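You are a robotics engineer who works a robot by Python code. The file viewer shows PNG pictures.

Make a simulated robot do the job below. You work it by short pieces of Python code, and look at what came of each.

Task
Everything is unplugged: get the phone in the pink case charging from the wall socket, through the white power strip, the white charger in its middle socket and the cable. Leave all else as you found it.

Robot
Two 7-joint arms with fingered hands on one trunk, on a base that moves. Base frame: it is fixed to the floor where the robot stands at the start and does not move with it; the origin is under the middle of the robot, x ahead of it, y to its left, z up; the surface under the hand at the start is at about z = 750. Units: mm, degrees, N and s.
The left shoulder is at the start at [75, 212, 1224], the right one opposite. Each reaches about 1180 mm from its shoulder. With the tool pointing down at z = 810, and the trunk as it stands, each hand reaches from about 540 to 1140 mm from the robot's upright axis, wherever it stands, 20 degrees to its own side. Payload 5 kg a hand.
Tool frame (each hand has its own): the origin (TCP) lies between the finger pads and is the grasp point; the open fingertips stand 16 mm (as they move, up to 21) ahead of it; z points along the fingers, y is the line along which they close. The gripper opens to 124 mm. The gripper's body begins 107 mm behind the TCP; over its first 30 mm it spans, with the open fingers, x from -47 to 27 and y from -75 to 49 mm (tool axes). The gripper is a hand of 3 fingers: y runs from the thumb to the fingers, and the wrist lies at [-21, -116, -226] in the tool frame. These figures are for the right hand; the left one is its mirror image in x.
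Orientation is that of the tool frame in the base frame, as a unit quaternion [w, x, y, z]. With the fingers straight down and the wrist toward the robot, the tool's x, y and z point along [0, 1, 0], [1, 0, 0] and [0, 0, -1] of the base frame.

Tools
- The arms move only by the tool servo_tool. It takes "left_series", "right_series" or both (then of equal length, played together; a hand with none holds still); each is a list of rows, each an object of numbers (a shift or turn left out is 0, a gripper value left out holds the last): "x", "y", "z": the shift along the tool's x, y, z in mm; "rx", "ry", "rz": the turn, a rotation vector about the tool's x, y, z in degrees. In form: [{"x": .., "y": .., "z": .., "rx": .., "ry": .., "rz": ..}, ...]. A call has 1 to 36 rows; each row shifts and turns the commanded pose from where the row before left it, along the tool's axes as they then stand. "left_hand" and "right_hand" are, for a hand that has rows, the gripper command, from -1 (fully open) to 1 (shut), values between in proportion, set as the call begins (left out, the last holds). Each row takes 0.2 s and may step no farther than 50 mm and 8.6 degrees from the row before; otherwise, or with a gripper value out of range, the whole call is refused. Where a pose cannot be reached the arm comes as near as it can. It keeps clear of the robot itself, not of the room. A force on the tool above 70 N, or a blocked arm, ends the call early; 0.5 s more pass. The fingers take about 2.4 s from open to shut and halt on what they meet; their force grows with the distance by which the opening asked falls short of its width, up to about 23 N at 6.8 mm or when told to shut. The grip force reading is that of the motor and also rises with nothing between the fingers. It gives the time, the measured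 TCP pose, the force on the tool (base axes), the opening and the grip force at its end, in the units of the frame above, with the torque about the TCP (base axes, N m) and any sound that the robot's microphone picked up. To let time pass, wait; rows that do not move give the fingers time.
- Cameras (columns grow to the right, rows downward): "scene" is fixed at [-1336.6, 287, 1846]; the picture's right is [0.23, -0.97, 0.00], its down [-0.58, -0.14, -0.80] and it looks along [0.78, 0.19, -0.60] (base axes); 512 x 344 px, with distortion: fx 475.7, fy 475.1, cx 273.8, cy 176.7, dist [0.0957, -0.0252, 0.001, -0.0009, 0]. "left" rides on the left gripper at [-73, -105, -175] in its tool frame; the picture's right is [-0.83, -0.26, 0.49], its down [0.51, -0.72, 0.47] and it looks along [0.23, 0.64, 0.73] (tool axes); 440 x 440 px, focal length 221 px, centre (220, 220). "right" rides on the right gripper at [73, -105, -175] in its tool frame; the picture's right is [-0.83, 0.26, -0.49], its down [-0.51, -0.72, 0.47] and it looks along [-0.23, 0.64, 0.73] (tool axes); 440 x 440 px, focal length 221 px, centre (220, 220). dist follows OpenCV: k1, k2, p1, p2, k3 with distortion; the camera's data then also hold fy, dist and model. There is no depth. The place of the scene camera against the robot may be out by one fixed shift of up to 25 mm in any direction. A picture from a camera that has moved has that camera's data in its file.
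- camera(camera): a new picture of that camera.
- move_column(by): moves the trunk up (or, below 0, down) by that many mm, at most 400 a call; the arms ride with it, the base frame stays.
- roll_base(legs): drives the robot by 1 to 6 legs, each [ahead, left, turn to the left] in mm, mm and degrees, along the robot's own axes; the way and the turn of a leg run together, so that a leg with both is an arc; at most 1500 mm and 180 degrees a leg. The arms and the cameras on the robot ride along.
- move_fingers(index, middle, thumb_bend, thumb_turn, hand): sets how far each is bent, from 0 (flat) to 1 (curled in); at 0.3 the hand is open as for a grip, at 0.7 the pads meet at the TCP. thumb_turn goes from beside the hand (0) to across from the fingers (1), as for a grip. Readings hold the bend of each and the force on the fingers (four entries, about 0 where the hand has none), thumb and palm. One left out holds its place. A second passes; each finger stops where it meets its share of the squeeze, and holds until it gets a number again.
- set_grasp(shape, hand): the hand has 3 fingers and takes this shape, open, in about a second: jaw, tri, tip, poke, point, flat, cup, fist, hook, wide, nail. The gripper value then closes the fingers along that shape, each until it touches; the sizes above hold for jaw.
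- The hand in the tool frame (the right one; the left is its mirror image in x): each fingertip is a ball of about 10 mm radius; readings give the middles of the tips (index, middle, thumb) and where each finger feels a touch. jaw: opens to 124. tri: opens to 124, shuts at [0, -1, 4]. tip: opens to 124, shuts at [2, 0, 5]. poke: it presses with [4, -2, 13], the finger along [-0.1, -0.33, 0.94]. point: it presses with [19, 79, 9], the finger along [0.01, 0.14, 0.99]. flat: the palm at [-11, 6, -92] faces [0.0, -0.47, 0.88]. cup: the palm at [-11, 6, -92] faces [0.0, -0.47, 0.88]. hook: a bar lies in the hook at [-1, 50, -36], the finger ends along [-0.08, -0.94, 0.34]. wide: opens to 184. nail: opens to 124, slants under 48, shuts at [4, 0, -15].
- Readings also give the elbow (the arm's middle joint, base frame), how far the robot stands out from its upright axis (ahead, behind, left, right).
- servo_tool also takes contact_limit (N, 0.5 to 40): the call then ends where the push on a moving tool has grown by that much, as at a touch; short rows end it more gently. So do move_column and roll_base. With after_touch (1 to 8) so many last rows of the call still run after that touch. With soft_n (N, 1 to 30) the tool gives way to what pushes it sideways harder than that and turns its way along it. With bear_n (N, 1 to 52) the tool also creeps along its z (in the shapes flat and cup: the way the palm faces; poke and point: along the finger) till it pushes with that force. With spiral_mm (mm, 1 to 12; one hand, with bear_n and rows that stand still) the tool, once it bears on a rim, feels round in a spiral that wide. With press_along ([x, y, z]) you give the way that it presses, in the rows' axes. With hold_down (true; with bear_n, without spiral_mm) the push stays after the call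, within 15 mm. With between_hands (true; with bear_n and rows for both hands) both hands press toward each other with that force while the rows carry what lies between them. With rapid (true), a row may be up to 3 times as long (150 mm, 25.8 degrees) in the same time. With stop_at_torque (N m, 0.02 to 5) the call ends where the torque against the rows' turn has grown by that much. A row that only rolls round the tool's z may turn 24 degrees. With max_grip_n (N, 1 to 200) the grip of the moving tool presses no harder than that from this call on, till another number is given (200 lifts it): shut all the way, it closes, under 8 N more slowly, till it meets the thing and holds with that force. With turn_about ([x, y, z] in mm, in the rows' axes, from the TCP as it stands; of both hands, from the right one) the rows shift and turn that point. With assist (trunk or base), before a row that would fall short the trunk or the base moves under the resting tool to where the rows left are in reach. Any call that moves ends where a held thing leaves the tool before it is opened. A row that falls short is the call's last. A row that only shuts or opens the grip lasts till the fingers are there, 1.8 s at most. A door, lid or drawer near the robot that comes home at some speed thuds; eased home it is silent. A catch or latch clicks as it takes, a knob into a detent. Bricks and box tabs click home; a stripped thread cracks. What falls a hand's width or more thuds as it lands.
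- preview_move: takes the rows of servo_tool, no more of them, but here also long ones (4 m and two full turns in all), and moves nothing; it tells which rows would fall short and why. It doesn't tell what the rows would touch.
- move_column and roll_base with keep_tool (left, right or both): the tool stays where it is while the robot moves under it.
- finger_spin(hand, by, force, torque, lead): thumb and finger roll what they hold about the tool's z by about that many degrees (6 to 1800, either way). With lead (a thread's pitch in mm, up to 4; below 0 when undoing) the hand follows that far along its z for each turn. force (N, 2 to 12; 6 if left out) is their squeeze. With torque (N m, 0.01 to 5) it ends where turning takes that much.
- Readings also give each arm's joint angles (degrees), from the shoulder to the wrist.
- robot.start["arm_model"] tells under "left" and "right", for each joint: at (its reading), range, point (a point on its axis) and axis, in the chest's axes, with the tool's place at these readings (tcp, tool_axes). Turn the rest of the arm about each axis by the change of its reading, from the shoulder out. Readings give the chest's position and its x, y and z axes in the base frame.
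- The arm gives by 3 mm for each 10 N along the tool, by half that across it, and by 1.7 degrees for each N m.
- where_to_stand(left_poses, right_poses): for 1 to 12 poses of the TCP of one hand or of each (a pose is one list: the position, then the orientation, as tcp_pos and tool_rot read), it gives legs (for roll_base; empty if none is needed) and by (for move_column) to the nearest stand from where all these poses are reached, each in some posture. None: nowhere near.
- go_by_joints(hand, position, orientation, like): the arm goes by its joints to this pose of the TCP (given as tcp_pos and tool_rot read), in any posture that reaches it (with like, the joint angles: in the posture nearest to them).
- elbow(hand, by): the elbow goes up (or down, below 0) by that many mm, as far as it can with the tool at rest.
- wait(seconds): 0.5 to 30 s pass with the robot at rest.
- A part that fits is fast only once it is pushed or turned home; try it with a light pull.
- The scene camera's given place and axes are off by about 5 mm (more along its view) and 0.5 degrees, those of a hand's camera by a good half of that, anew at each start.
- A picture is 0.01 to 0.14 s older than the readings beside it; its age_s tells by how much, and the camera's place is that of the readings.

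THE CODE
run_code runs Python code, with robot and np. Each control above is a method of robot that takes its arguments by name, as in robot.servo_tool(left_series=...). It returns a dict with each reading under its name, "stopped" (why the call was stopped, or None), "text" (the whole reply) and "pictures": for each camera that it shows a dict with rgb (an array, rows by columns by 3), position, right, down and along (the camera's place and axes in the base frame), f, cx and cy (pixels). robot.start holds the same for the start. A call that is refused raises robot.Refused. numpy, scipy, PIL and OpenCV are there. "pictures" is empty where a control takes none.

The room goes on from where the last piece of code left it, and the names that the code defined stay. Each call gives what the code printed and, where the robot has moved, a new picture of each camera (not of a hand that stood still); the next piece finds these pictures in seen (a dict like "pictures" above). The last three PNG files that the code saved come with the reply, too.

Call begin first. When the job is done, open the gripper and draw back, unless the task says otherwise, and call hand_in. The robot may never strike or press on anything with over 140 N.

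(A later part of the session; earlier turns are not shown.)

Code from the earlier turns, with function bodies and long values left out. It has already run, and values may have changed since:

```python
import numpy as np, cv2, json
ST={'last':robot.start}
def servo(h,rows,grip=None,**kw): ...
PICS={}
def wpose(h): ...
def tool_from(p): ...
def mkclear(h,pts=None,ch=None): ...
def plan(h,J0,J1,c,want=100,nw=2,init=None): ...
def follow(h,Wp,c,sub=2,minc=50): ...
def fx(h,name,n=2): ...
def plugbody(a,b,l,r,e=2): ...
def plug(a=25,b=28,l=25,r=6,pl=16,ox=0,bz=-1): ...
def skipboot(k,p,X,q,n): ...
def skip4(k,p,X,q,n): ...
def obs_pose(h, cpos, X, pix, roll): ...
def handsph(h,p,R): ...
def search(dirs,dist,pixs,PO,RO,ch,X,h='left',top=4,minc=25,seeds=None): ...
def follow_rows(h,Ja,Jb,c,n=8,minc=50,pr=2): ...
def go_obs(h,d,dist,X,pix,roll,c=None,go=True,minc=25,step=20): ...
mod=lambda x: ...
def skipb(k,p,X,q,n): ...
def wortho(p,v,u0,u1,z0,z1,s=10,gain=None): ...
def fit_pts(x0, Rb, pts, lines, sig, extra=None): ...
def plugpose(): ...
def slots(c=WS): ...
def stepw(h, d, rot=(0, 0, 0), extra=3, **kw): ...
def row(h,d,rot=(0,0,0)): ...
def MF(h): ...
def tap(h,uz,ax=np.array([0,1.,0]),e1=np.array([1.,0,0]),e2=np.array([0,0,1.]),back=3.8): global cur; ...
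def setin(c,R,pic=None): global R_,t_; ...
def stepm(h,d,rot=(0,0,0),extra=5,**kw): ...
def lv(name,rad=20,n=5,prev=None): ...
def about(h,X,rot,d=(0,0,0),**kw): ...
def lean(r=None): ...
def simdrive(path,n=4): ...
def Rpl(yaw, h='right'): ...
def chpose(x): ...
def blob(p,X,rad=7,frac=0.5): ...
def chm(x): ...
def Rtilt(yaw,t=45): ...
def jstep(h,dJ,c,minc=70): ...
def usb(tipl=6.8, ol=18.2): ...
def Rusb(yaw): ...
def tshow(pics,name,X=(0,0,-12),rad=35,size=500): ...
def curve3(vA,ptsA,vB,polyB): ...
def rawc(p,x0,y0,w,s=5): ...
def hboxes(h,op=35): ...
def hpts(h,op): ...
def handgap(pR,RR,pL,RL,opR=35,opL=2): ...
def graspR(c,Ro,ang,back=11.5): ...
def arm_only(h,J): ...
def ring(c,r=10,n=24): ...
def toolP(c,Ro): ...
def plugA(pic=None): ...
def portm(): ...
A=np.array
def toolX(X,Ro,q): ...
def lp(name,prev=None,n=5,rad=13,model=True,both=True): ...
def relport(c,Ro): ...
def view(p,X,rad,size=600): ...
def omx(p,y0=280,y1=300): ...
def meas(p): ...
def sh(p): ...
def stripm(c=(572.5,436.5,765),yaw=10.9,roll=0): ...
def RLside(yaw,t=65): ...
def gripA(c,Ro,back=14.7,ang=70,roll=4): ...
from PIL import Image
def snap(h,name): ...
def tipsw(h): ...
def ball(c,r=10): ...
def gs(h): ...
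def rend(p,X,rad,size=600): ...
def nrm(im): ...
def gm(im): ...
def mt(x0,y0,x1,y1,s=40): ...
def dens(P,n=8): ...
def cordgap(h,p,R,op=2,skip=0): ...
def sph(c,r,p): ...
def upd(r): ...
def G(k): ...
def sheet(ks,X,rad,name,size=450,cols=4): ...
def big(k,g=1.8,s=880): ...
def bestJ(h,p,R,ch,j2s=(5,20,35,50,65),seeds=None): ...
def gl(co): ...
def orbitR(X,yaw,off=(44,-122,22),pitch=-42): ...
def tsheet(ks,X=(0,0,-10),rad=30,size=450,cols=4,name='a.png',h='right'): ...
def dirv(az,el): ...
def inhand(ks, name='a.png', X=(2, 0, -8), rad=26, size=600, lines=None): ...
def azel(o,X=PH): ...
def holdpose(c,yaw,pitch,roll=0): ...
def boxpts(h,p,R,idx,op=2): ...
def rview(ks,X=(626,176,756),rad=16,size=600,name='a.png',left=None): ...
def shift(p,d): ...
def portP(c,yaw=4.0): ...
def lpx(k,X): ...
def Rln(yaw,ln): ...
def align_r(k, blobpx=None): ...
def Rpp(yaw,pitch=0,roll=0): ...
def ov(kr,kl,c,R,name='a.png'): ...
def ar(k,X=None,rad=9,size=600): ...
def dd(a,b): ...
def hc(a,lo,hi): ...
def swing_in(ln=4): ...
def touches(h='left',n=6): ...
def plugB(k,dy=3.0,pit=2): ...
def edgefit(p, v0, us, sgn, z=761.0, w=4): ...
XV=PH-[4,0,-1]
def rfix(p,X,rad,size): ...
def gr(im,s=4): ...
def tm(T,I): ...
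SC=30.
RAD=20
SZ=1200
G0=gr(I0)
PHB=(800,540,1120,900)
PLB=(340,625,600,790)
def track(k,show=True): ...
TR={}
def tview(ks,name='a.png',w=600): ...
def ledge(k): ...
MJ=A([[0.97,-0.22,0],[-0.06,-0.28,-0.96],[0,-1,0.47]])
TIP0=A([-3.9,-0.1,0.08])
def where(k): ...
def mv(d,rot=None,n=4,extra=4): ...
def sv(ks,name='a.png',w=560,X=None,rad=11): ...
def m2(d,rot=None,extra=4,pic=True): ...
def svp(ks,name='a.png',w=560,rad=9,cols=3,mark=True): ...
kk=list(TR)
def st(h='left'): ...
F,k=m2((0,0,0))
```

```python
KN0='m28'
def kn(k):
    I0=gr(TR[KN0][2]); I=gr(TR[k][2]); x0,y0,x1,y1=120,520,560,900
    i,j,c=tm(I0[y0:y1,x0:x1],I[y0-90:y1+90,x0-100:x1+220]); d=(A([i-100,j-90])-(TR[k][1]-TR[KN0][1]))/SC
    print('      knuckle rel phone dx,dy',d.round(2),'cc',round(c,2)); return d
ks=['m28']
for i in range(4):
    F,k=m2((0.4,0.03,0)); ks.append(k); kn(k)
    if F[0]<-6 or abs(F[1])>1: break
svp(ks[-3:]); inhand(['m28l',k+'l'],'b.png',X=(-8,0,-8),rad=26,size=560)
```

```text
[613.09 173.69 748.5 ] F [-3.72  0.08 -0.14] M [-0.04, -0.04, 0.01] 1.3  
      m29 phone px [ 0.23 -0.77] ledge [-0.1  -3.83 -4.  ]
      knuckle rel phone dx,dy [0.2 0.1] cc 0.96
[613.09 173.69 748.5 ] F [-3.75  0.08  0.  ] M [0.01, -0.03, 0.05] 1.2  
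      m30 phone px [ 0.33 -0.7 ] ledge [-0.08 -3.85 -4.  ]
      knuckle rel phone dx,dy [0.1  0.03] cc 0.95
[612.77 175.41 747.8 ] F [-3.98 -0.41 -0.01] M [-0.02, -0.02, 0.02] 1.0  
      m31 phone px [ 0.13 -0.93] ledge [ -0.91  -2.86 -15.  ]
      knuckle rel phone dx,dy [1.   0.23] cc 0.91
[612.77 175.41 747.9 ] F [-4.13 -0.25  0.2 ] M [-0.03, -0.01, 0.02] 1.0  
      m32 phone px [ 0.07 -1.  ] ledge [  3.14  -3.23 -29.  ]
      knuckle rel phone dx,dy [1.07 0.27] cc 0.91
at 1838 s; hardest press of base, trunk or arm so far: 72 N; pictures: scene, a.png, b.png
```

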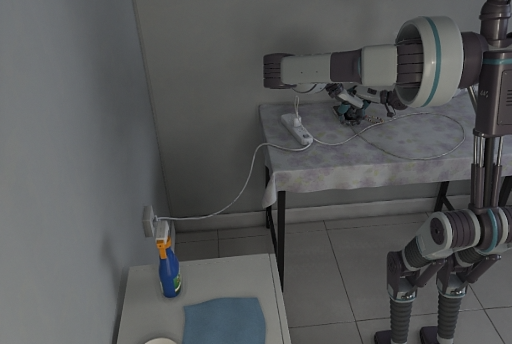

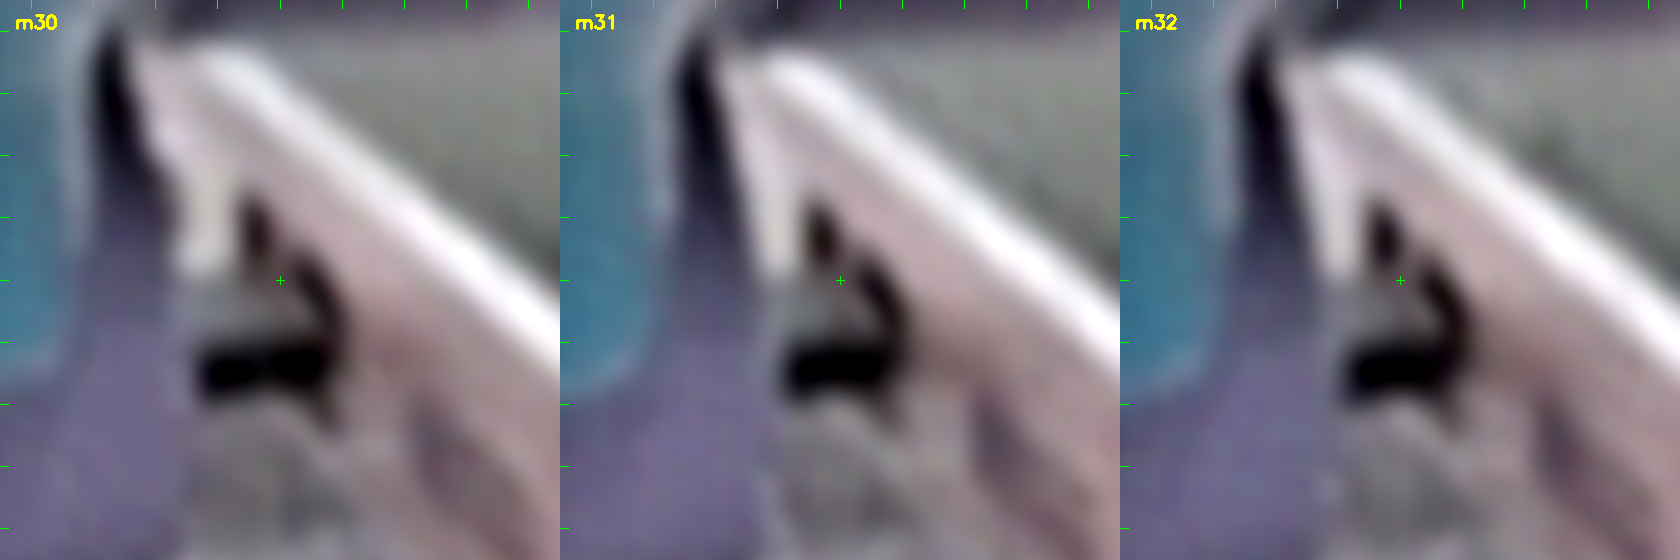

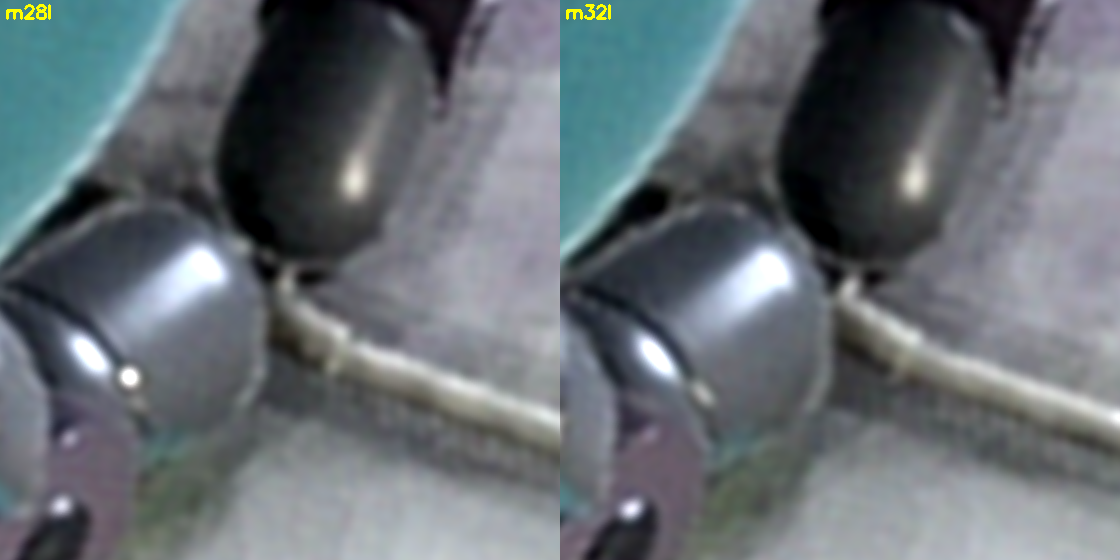

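```python
ks=['m32']
for i in range(4):
    F,k=m2((0.6,0.03,0)); ks.append(k); kn(k)
    if F[0]<-7.5 or abs(F[1])>1.2: break
svp(ks[-3:]); inhand(['m28l',k+'l'],'b.png',X=(-8,0,-8),rad=26,size=560); st()
```

```text
[614.23 174.44 748.9 ] F [-5.27 -0.23 -0.18] M [0.02, -0.06, 0.02] 1.0  
      m33 phone px [ 0.9 -0.7] ledge [ -0.03  -3.52 -16.  ]
      knuckle rel phone dx,dy [ 1.5  -0.33] cc 0.87
[614.23 174.44 748.8 ] F [-4.7  -0.13 -0.08] M [0.01, -0.04, 0.0] 1.0  
      m34 phone px [ 1.1  -0.87] ledge [ -0.21  -3.33 -15.  ]
      knuckle rel phone dx,dy [ 1.3 -0.6] cc 0.87
[615.05 174.35 746.8 ] F [-5.58 -0.14  0.35] M [0.0, -0.04, 0.01] 1.7  
      m35 phone px [ 1.23 -1.17] ledge [ -0.26  -3.23 -14.  ]
      knuckle rel phone dx,dy [1.83 0.27] cc 0.88
[614.14 173.62 747.5 ] F [-5.98  0.11 -0.42] M [-0.01, -0.05, 0.0] 1.7  
      m36 phone px [ 1.2 -1.4] ledge [  5.14  -7.17 -29.  ]
      knuckle rel phone dx,dy [2.3 0.4] cc 0.88
  w 1.7 grip None {'gripper_force': 7.7, 'bend': [0.75, 1.0, 0.5, 1.0], 'finger forces': [9.2, 0.1, 0.1, 0.0, 10.3, 0.0], 'fingertips': [[-5.4, 10.0, -13.9], [12.2, -2.3, -71.4], [-2.6, -13.3, -17.0]], 'touch': [[-1.5, 2.9, -7.3], None, [-3.1, -7.3, -6.4]]}
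at 1842 s; hardest press of base, trunk or arm so far: 72 N; pictures: scene, a.png, b.png
```

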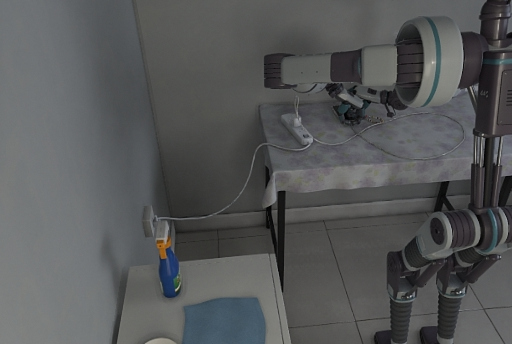

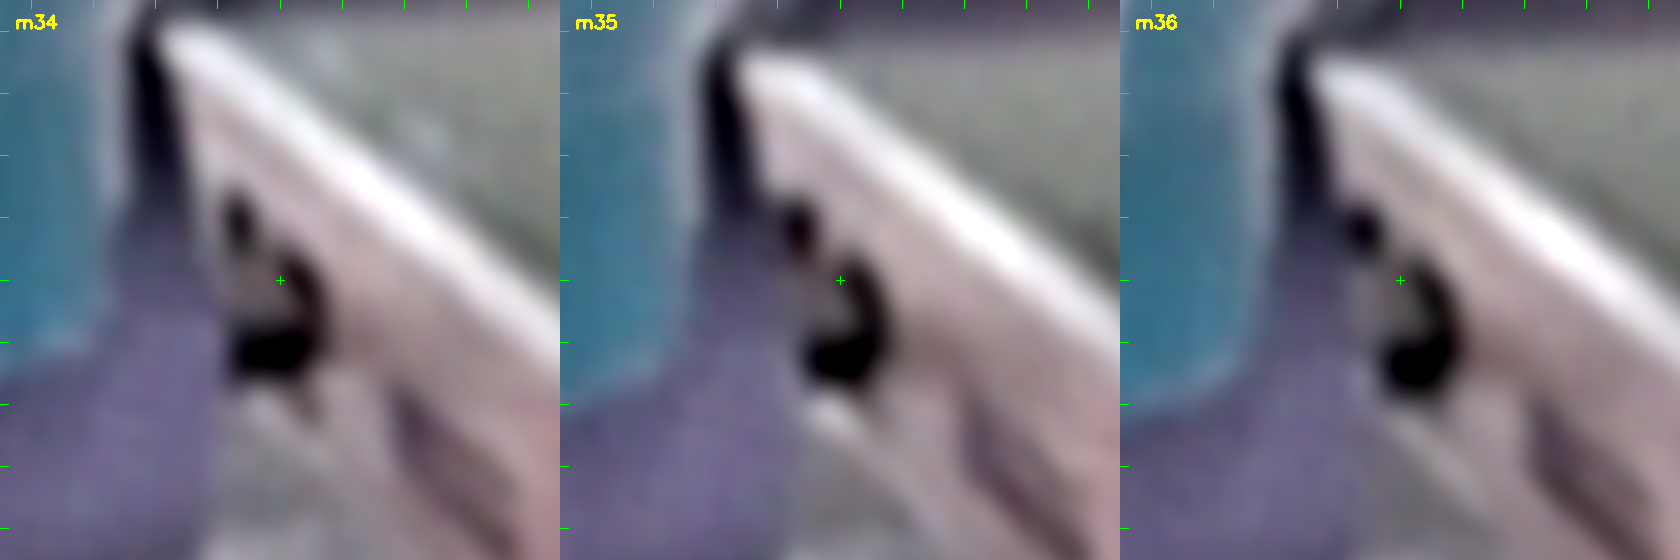

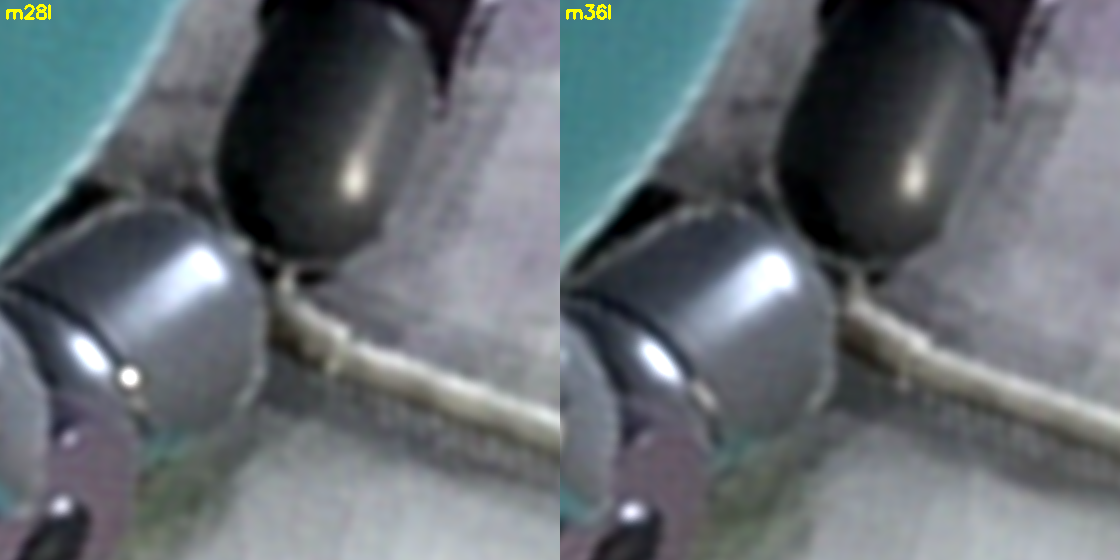

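```python
r=upd(robot.wait(seconds=1.0)); print(MF('left'),MF('right'),wpose('right')[0]); st('right')
im=G('m36l')['rgb']
I,_=rend(G('m36l'),(660,200,755),90,900); Image.fromarray(nrm(I)).save('a.png')
I=rfix(G('m36'),XV+A([-5,0,3]),40,900); Image.fromarray(nrm(I)).save('b.png')
```

```text
[-5.84  0.01 -0.64] [ 2.69 -0.17  9.84] [755.13 172.61 768.3 ]
  w 41.0 grip None {'gripper_force': 5.0, 'bend': [0.68, 0.72, 1.0, 1.0], 'finger forces': [9.7, 0.1, 0.0, 0.0, 0.1, 0.0], 'fingertips': [[4.6, 5.1, 4.9], [-15.0, 5.3, 0.7], [9.6, -4.0, -50.5]], 'touch': [[5.4, 0.0, 10.0], None, None]}
at 1843 s; hardest press of base, trunk or arm so far: 72 N; pictures: scene, a.png, b.png
```

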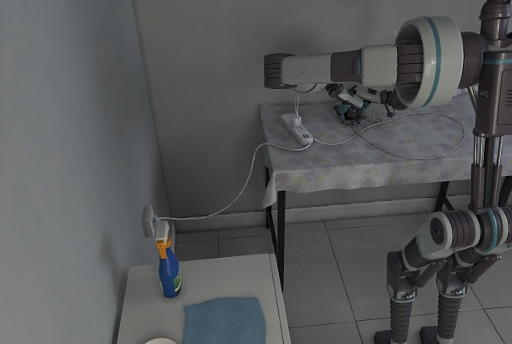

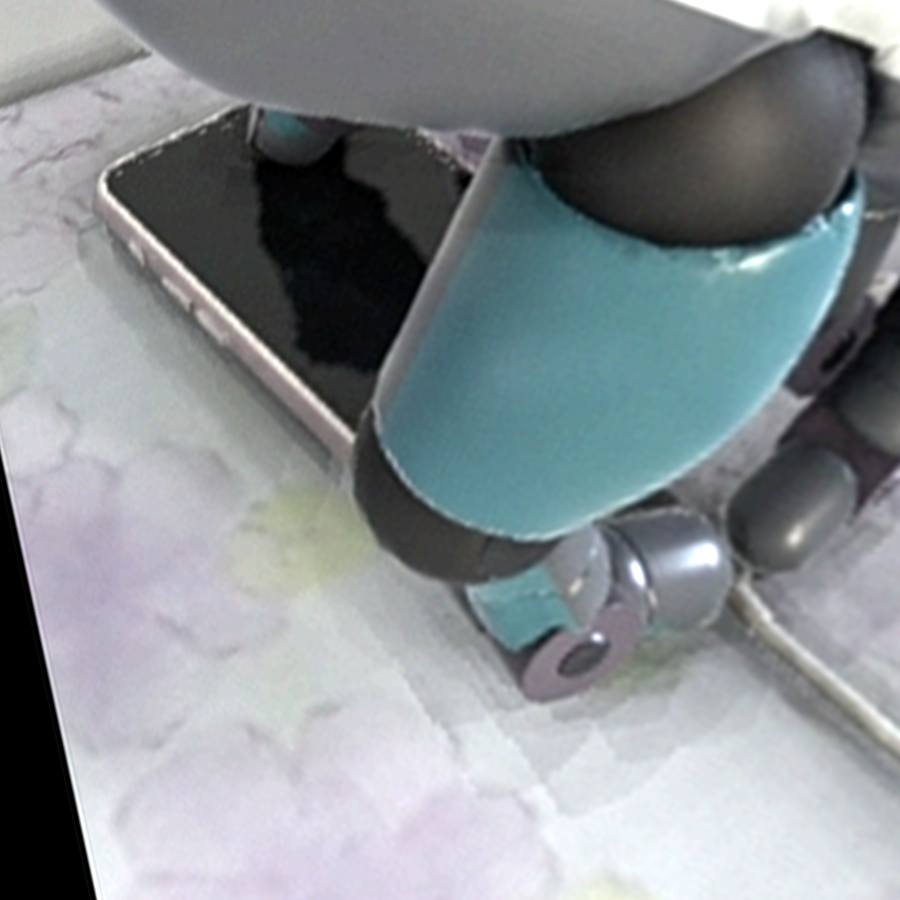

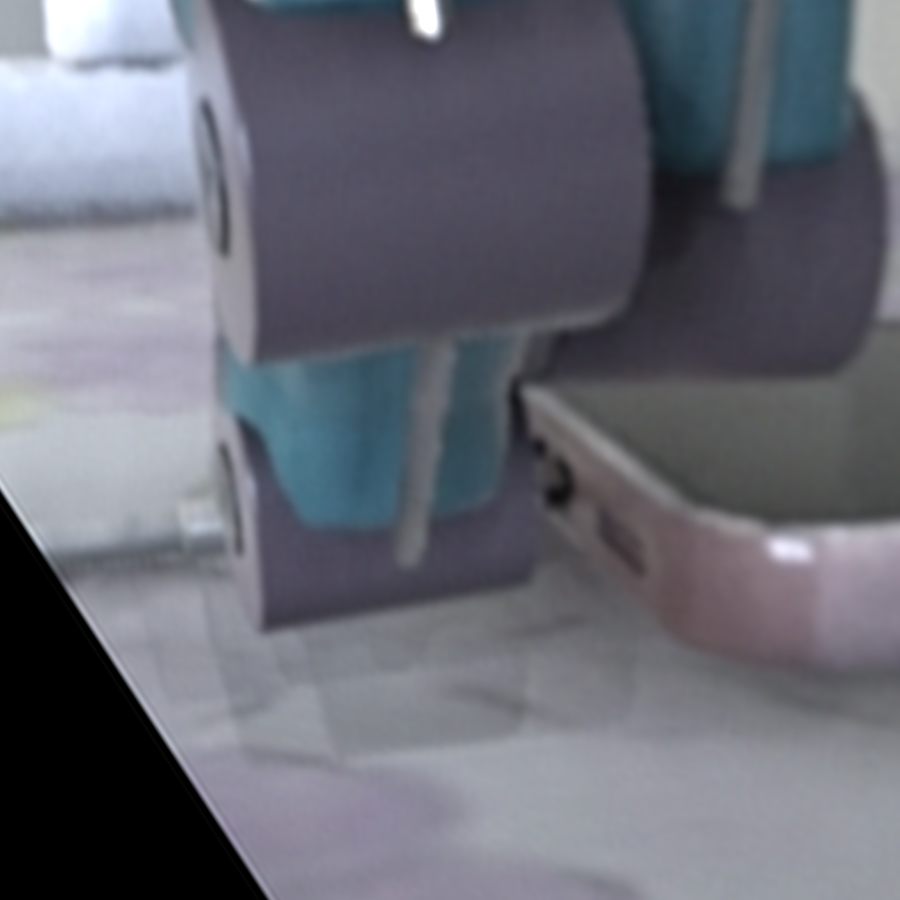

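```python
def bootv(ks,name='a.png',cols=4,w=420):
    ims=[]
    for k in ks:
        if k not in TR: track(k,False)
        ph=TR[k][1]/SC
        I=rfix(G(k),XV+A([-5,0,3]),40,1600)  # 20 px/mm
        x0=int(240+ph[0]*20); y0=int(820+ph[1]*20)
        im=cv2.resize(I[y0:y0+240,x0:x0+240],(w,w),interpolation=cv2.INTER_CUBIC); im=nrm(im).copy()
        for g in range(13):
            q=int(g*w/12); cv2.line(im,(q,w-10),(q,w),(0,255,0),1); cv2.line(im,(0,q),(8,q),(0,255,0),1)
        cv2.putText(im,k,(15,28),0,0.6,(255,255,0),2); ims.append(im)
    while len(ims)%cols and len(ims)>cols: ims.append(ims[0]*0)
    Image.fromarray(np.vstack([np.hstack(ims[i:i+cols]) for i in range(0,len(ims),cols)])).save(name)
bootv(['m6','m7','m12','m21','m23','m25','m27','m28','m31','m33','m35','m36'])
```

```text
at 1843 s; hardest press of base, trunk or arm so far: 72 N; pictures: a.png
```

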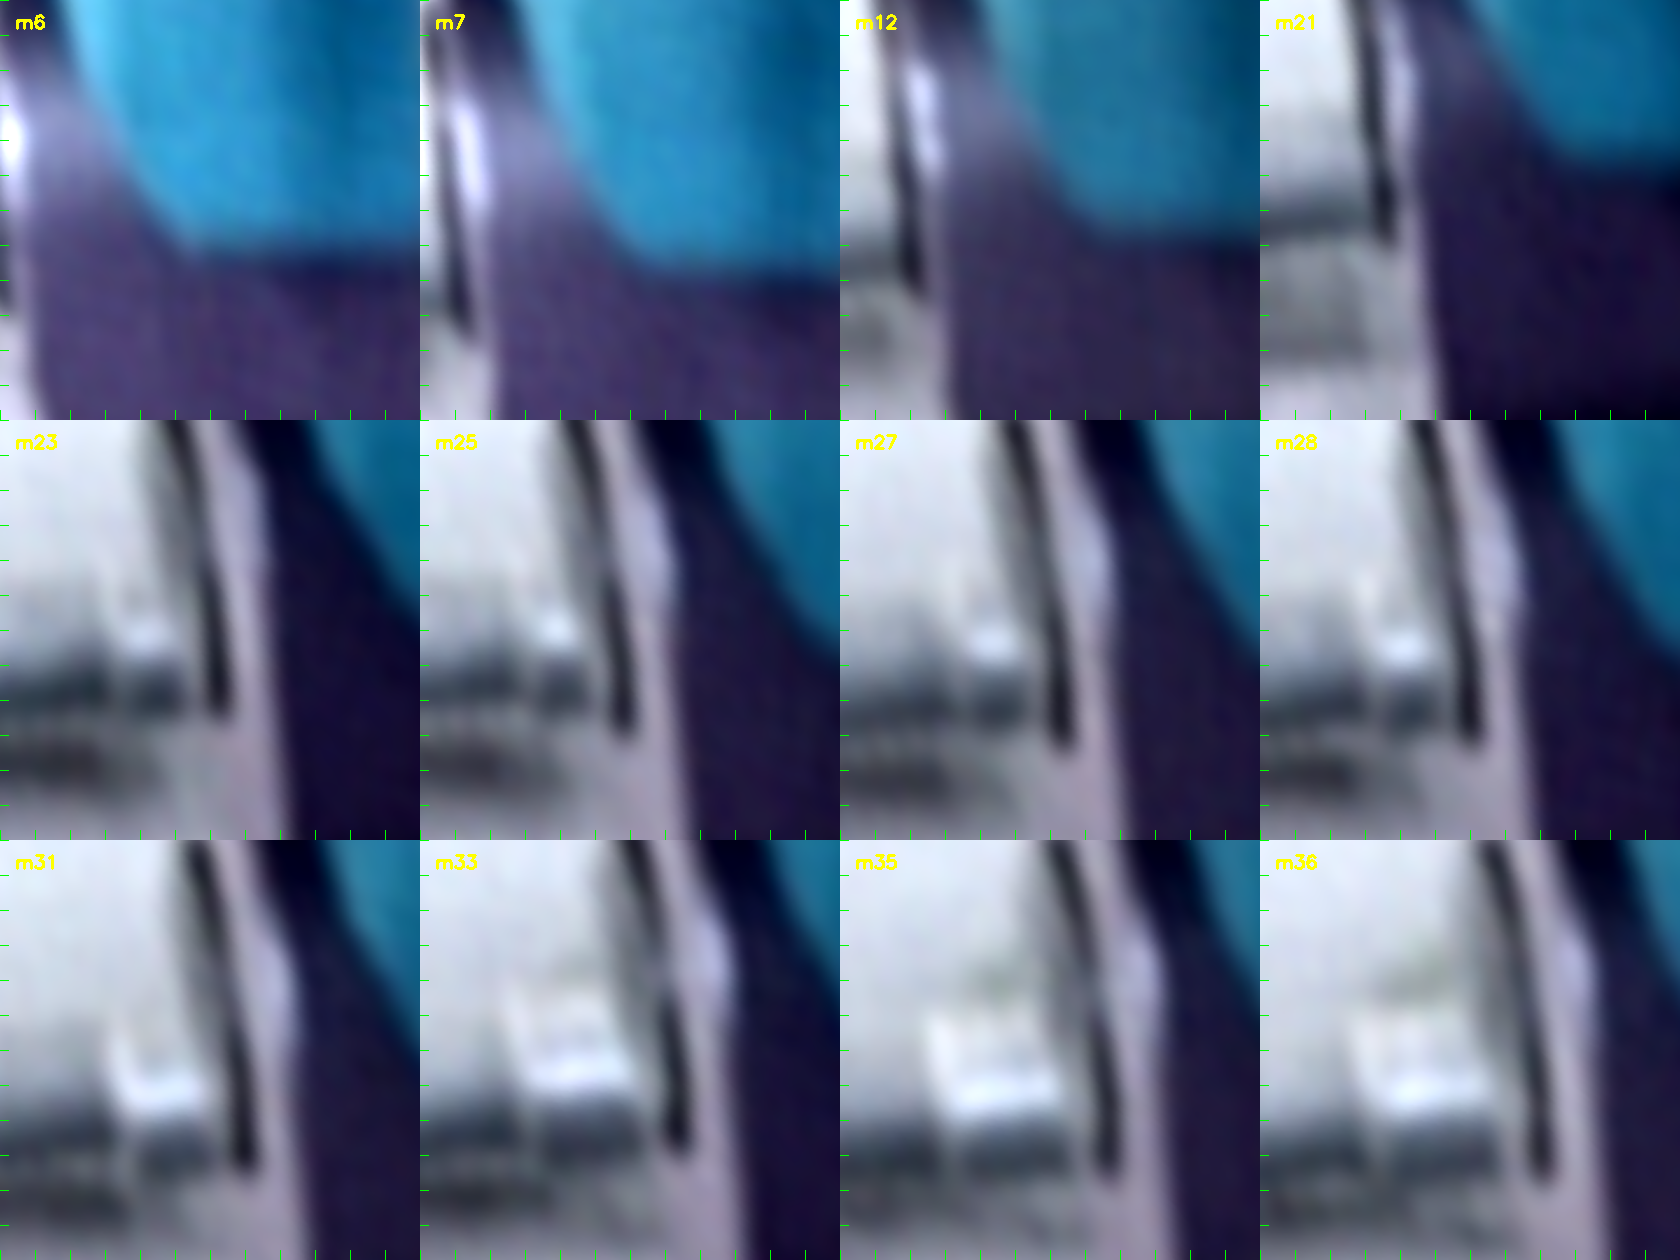

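```python
def bimg(k):
    if k not in TR: track(k,False)
    ph=TR[k][1]/SC; I=rfix(G(k),XV+A([-5,0,3]),40,1600); x0=int(140+ph[0]*20); y0=int(780+ph[1]*20); return gr(I[y0:y0+340,x0:x0+440])
B0=bimg('m35')[125:250,115:205]
def boot(k):
    i,j,c=tm(B0,bimg(k)); d=A([i-115,j-125])/20.; print('      boot dx,dy(down)',d.round(2),'cc',round(c,2)); return d
for k in ['m23','m27','m31','m33','m36']: boot(k)
ks=['m36']
F,k=m2((-1.0,0,-0.2)); ks.append(k); boot(k)
for i in range(2):
    F,k=m2((0,0,0),(-2,0,0)); ks.append(k); boot(k)
svp(ks[-3:]); bootv(ks,'b.png'); touches()
```

```text
boot dx,dy(down) [ 0.15 -1.25] cc 0.81
      boot dx,dy(down) [ 0.2  -0.95] cc 0.79
      boot dx,dy(down) [ 0.4 -0.2] cc 0.79
      boot dx,dy(down) [-0.05 -0.65] cc 0.93
      boot dx,dy(down) [ 0.2  -0.05] cc 0.96
[613.9  174.13 747.8 ] F [-5.   -0.35 -0.99] M [-0.02, -0.02, 0.02] 1.7  
      m37 phone px [ 1.37 -1.27] ledge [ -0.18  -3.22 -12.  ]
      boot dx,dy(down) [-0.05 -0.8 ] cc 0.94
[615.27 175.22 747.1 ] F [-5.07 -0.93 -0.62] M [-0.01, -0.04, -0.01] 1.5  
      m38 phone px [ 0.93 -1.6 ] ledge [ -1.08  -3.8  -11.  ]
      boot dx,dy(down) [ 0.45 -1.4 ] cc 0.92
[615.26 174.91 746.7 ] F [-3.58 -0.17  0.26] M [-0.04, -0.01, 0.01] 1.3  
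      m39 phone px [ 0.97 -1.57] ledge [  3.14  -2.5  -29.  ]
      boot dx,dy(down) [ 0.65 -0.7 ] cc 0.95
touch [[-1.2, 3.1, -5.9], [-1.6, -6.0, -6.8]] roll 5.2 w 1.3
at 1848 s; hardest press of base, trunk or arm so far: 72 N; pictures: scene, left, a.png, b.png
```

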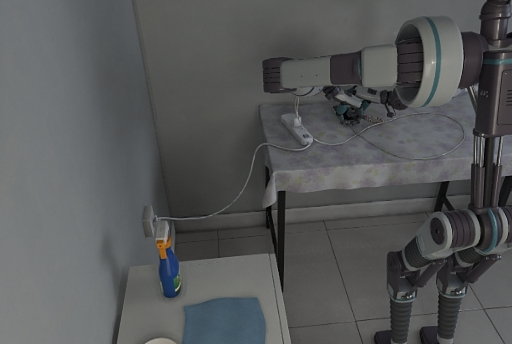

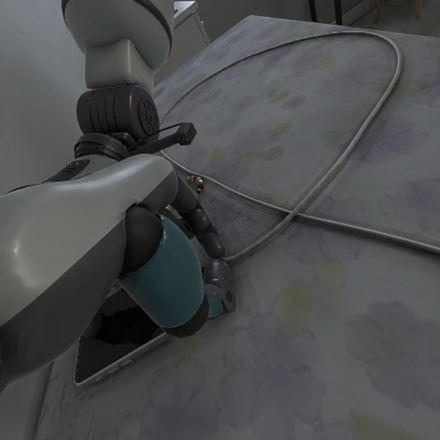

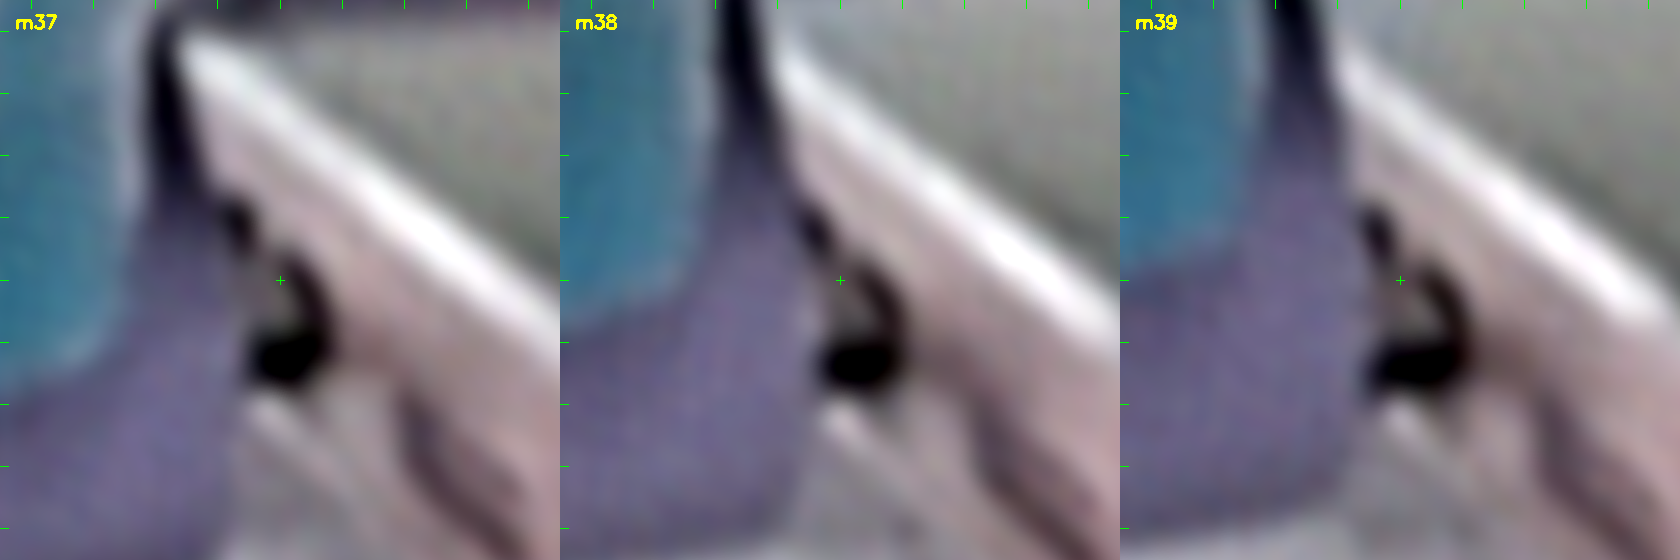

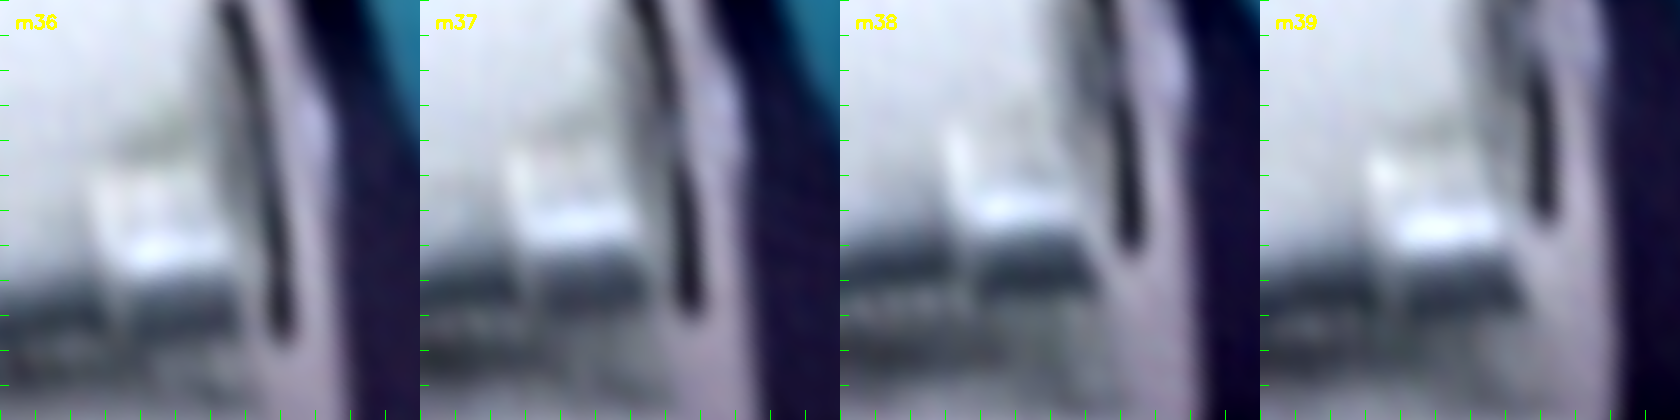

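```python
ks=['m39']
F,k=m2((0,0,0),(-2,0,0)); ks.append(k); boot(k)
F,k=m2((0.6,0,0)); ks.append(k); boot(k)
F,k=m2((0.5,0,0)); ks.append(k); boot(k)
svp(ks[-3:]); bootv(ks,'b.png'); touches()
```

```text
[615.83 175.02 748.9 ] F [-3.05 -0.52 -0.19] M [0.0, 0.01, -0.01] 1.7  
      m40 phone px [ 1.   -1.57] ledge [ -3.61  -2.58 -18.  ]
      boot dx,dy(down) [ 0.35 -1.45] cc 0.89
[615.94 174.44 748.6 ] F [-3.48  0.43 -0.17] M [-0.01, -0.01, -0.01] 1.7  
      m41 phone px [ 1.3  -1.37] ledge [ -3.6   -2.52 -15.  ]
      boot dx,dy(down) [ 0.25 -0.8 ] cc 0.96
[616.81 174.22 748.4 ] F [-4.17 -0.09  0.73] M [-0.04, -0.05, 0.01] 1.7  
      m42 phone px [ 0.83 -1.73] ledge [  3.14  -3.57 -24.  ]
      boot dx,dy(down) [ 0.75 -0.15] cc 0.96
touch [[-2.0, 3.3, -7.4], [-2.1, -5.8, -7.1]] roll -2.0 w 1.7
at 1853 s; hardest press of base, trunk or arm so far: 72 N; pictures: scene, a.png, b.png
```

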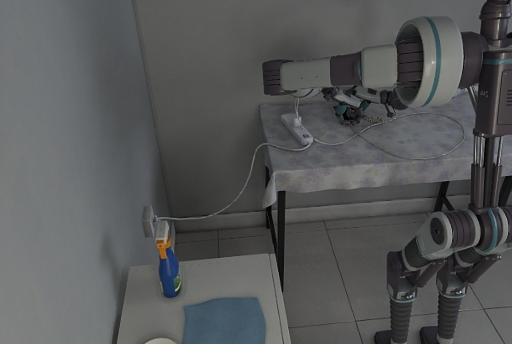

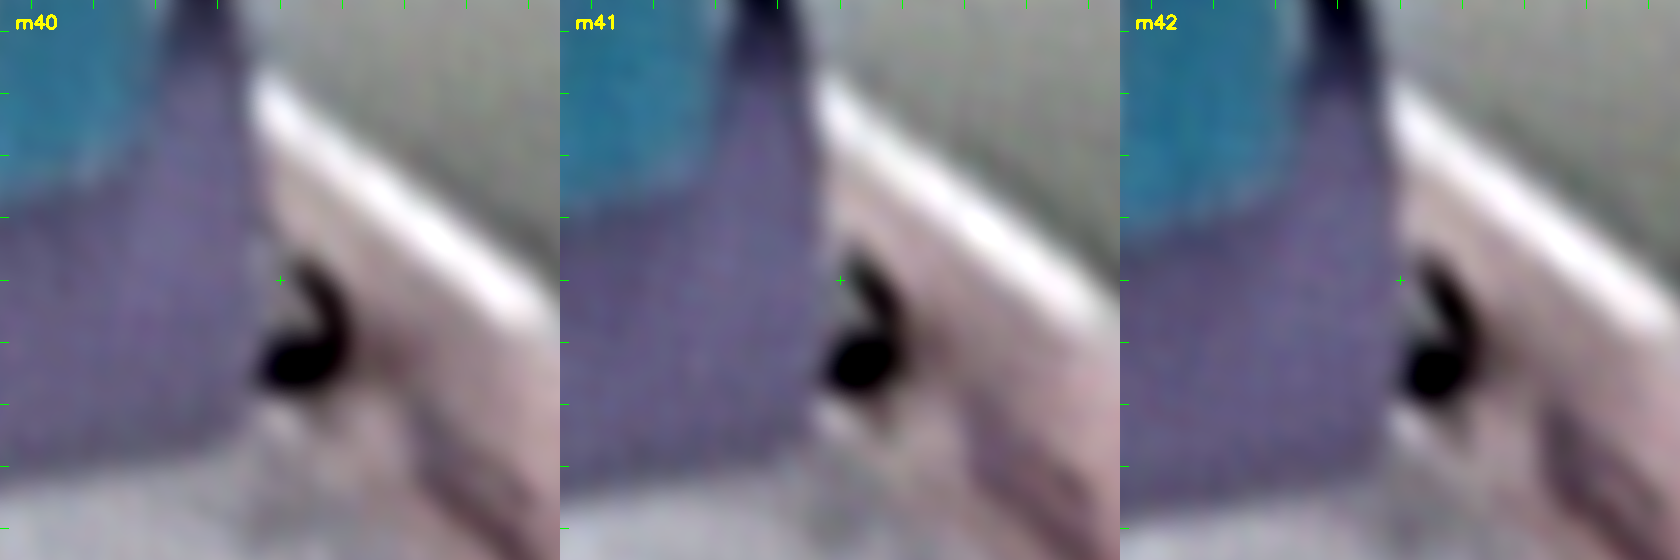

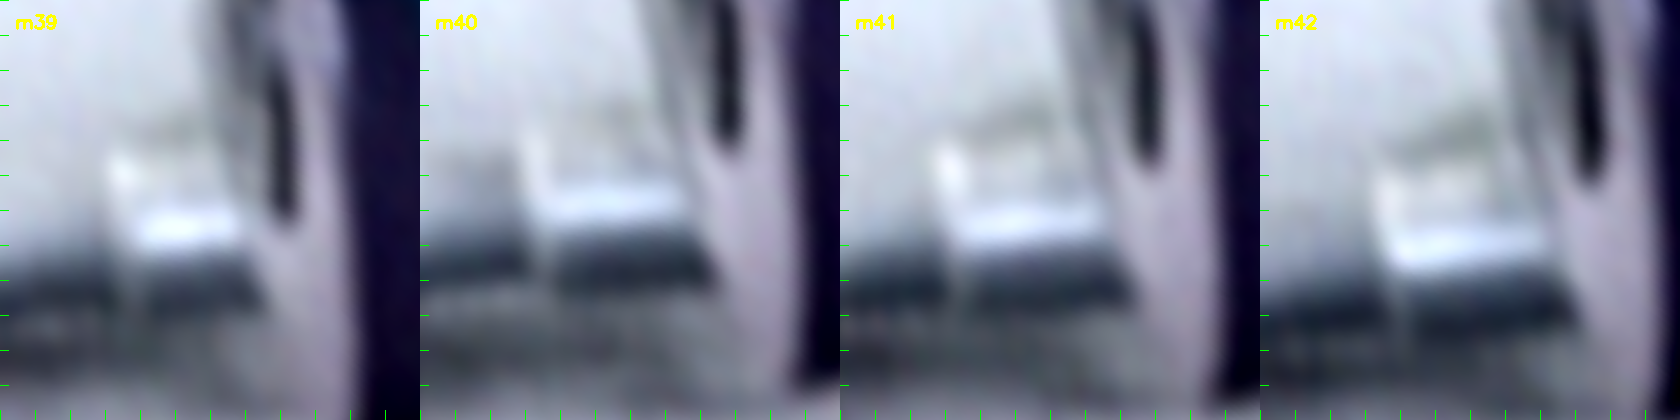

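```python
ks=['m42']
for i in range(4):
    F,_=m2((-0.6,0,0.1 if i==0 else 0),pic=False)
    if F[0]>-1.8: break
r=servo('left',[{}]*5,grip=1,max_grip_n=13); print(MF('left')); st()
F,k=m2((0,0,0)); ks.append(k); boot(k)
p,R=wpose('right'); pa=(R.T@A([0,0,-1.])).tolist()
r=servo('right',[{}]*8,bear_n=19,press_along=pa,hold_down=True); print(r['stopped'],MF('right'),MF('left'),wpose('right')[0])
F,k=m2((0,0,0)); ks.append(k); boot(k); print(MF('right'))
svp(ks[-3:]); bootv(ks,'b.png'); touches()
```

```text
[616.81 174.22 748.4 ] F [-4.37 -0.09  0.26] M [0.01, -0.04, 0.0] 1.6  
[616.58 173.88 748.3 ] F [-2.17  0.39  0.58] M [-0.03, -0.01, 0.01] 1.6  
[616.74 174.89 749.7 ] F [ 0.59  0.2  -0.63] M [-0.0, -0.01, -0.01] 1.4  
[ 0.18  0.07 -0.4 ]
  w 1.2 grip None {'gripper_force': 12.7, 'bend': [0.75, 1.0, 0.51, 1.0], 'finger forces': [12.9, 0.0, 0.0, 0.0, 14.4, 0.1], 'fingertips': [[-5.4, 10.0, -13.9], [12.2, -2.3, -71.4], [-3.6, -14.0, -16.1]], 'touch': [[-0.3, 2.7, -5.7], None, [-0.9, -5.7, -7.1]]}
[616.49 174.77 749.8 ] F [-0.69  0.01 -0.6 ] M [0.02, 0.02, 0.02] 1.2  
      m43 phone px [ 1.07 -1.47] ledge [  1.27  -2.75 -28.  ]
      boot dx,dy(down) [-0.1 -0.6] cc 0.93
None [ 0.99 -2.25 16.97] [-0.1   0.21 -0.35] [754.72 171.8  767.7 ]
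[614.76 173.28 748.7 ] F [ 0.    0.2  -0.14] M [-0.03, -0.01, -0.02] 1.2  
      m44 phone px [1.73 1.07] ledge [ -1.26  -3.81 -12.  ]
      boot dx,dy(down) [-0.6  -5.75] cc 0.92
[ 0.75 -2.87 19.41]
touch [[-1.0, 2.9, -5.9], [-1.2, -5.7, -7.3]] roll 9.3 w 1.1
at 1867 s; hardest press of base, trunk or arm so far: 72 N; pictures: scene, a.png, b.png
```

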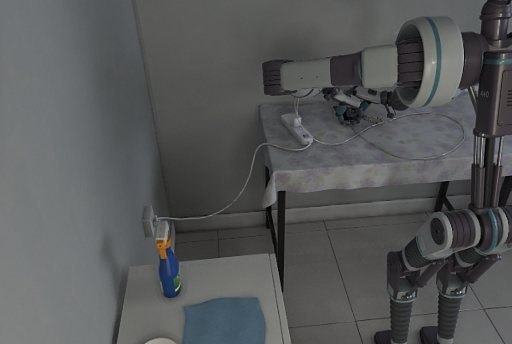

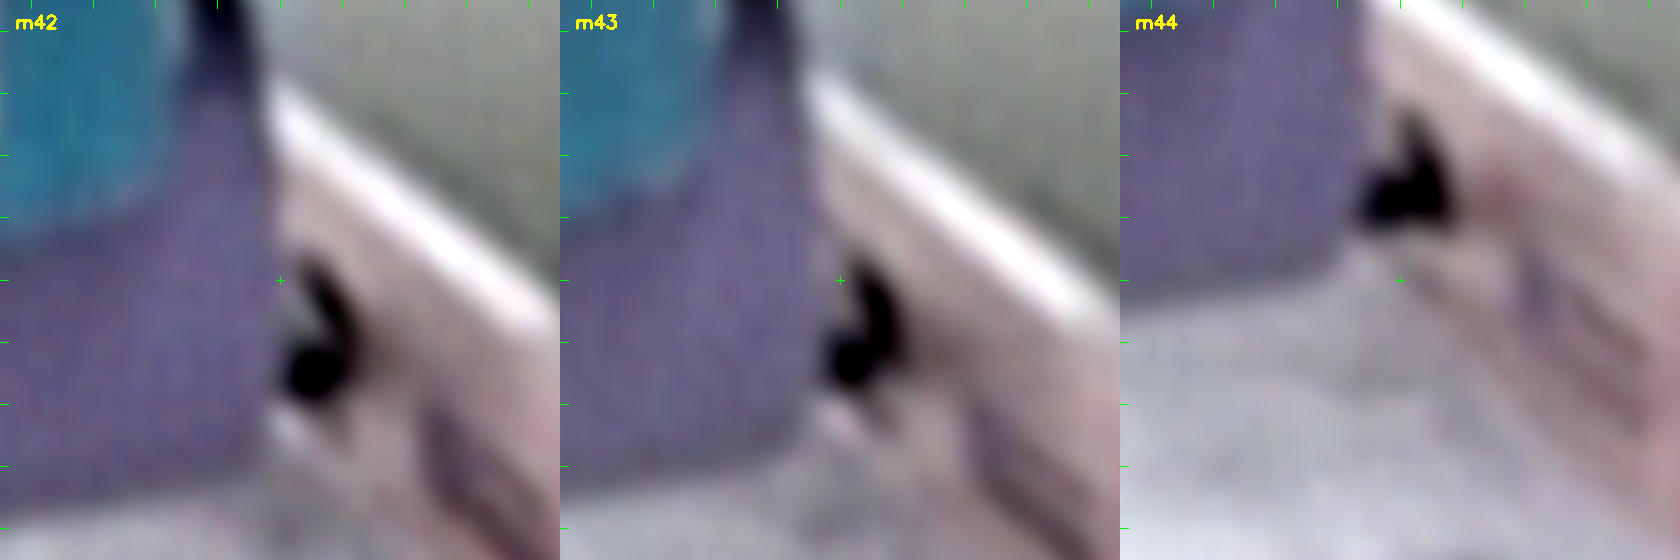

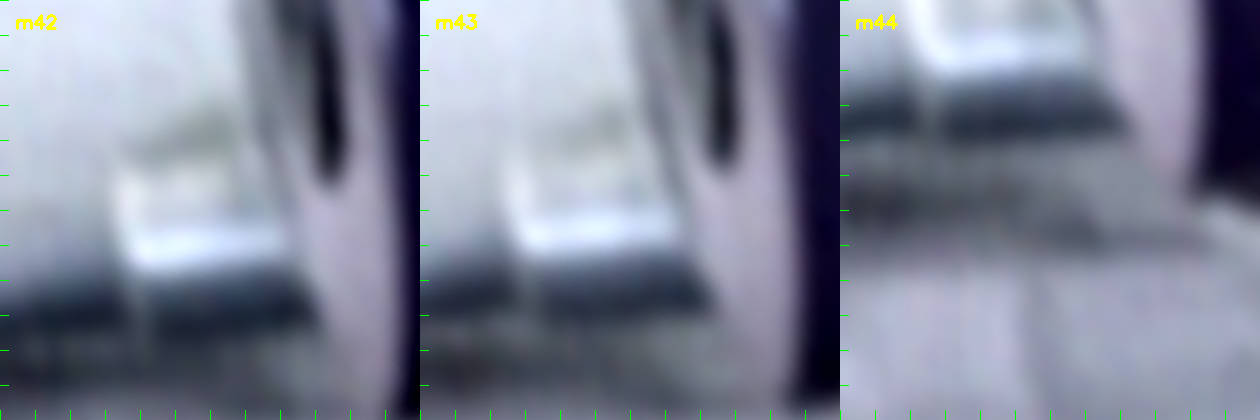

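```python
print(PHB,PLB,SC)
def track(k,show=False):
    I=rfix(G(k),XV,RAD*1.5,int(SZ*1.5)); Gi=gr(I); o=int(SZ*0.25)
    x0,y0,x1,y1=PHB2; m=200
    i,j,c1=tm(G0[y0:y1,x0:x1],Gi[y0+o-m:y1+o+m,x0+o-m:x1+o+m]); ph=A([i-m,j-m])
    TR[k]=(A([0,0.]),ph,I[o:-o,o:-o]); PCC[k]=c1; return TR[k][0]
PCC={}; PHB2=(760,430,1180,1000)
for k in ['m35','m42','m43','m44']:
    old=TR[k][1].copy(); track(k); print(k,old/SC,TR[k][1]/SC,PCC[k])
B0=bimg('m35')[125:250,115:205]
for k in ['m35','m42','m43','m44']: boot(k)
svp(['r15','m42','m44'])
Image.fromarray(nrm(rfix(G('m44'),XV+A([-5,0,3]),40,900))).save('b.png')
```

```text
(800, 540, 1120, 900) (340, 625, 600, 790) 30.0
m35 [ 1.23 -1.17] [ 1.03 -1.27] 0.8564262390136719
m42 [ 0.83 -1.73] [ 1.17 -1.5 ] 0.8332281708717346
m43 [ 1.07 -1.47] [ 1.03 -1.47] 0.8462714552879333
m44 [1.73 1.07] [ 1.2  -3.77] 0.8017404675483704
      boot dx,dy(down) [0. 0.] cc 1.0
      boot dx,dy(down) [ 0.2 -0.5] cc 0.96
      boot dx,dy(down) [-0.25 -0.7 ] cc 0.94
      boot dx,dy(down) [-0.3  -0.95] cc 0.92
at 1867 s; hardest press of base, trunk or arm so far: 72 N; pictures: a.png, b.png
```

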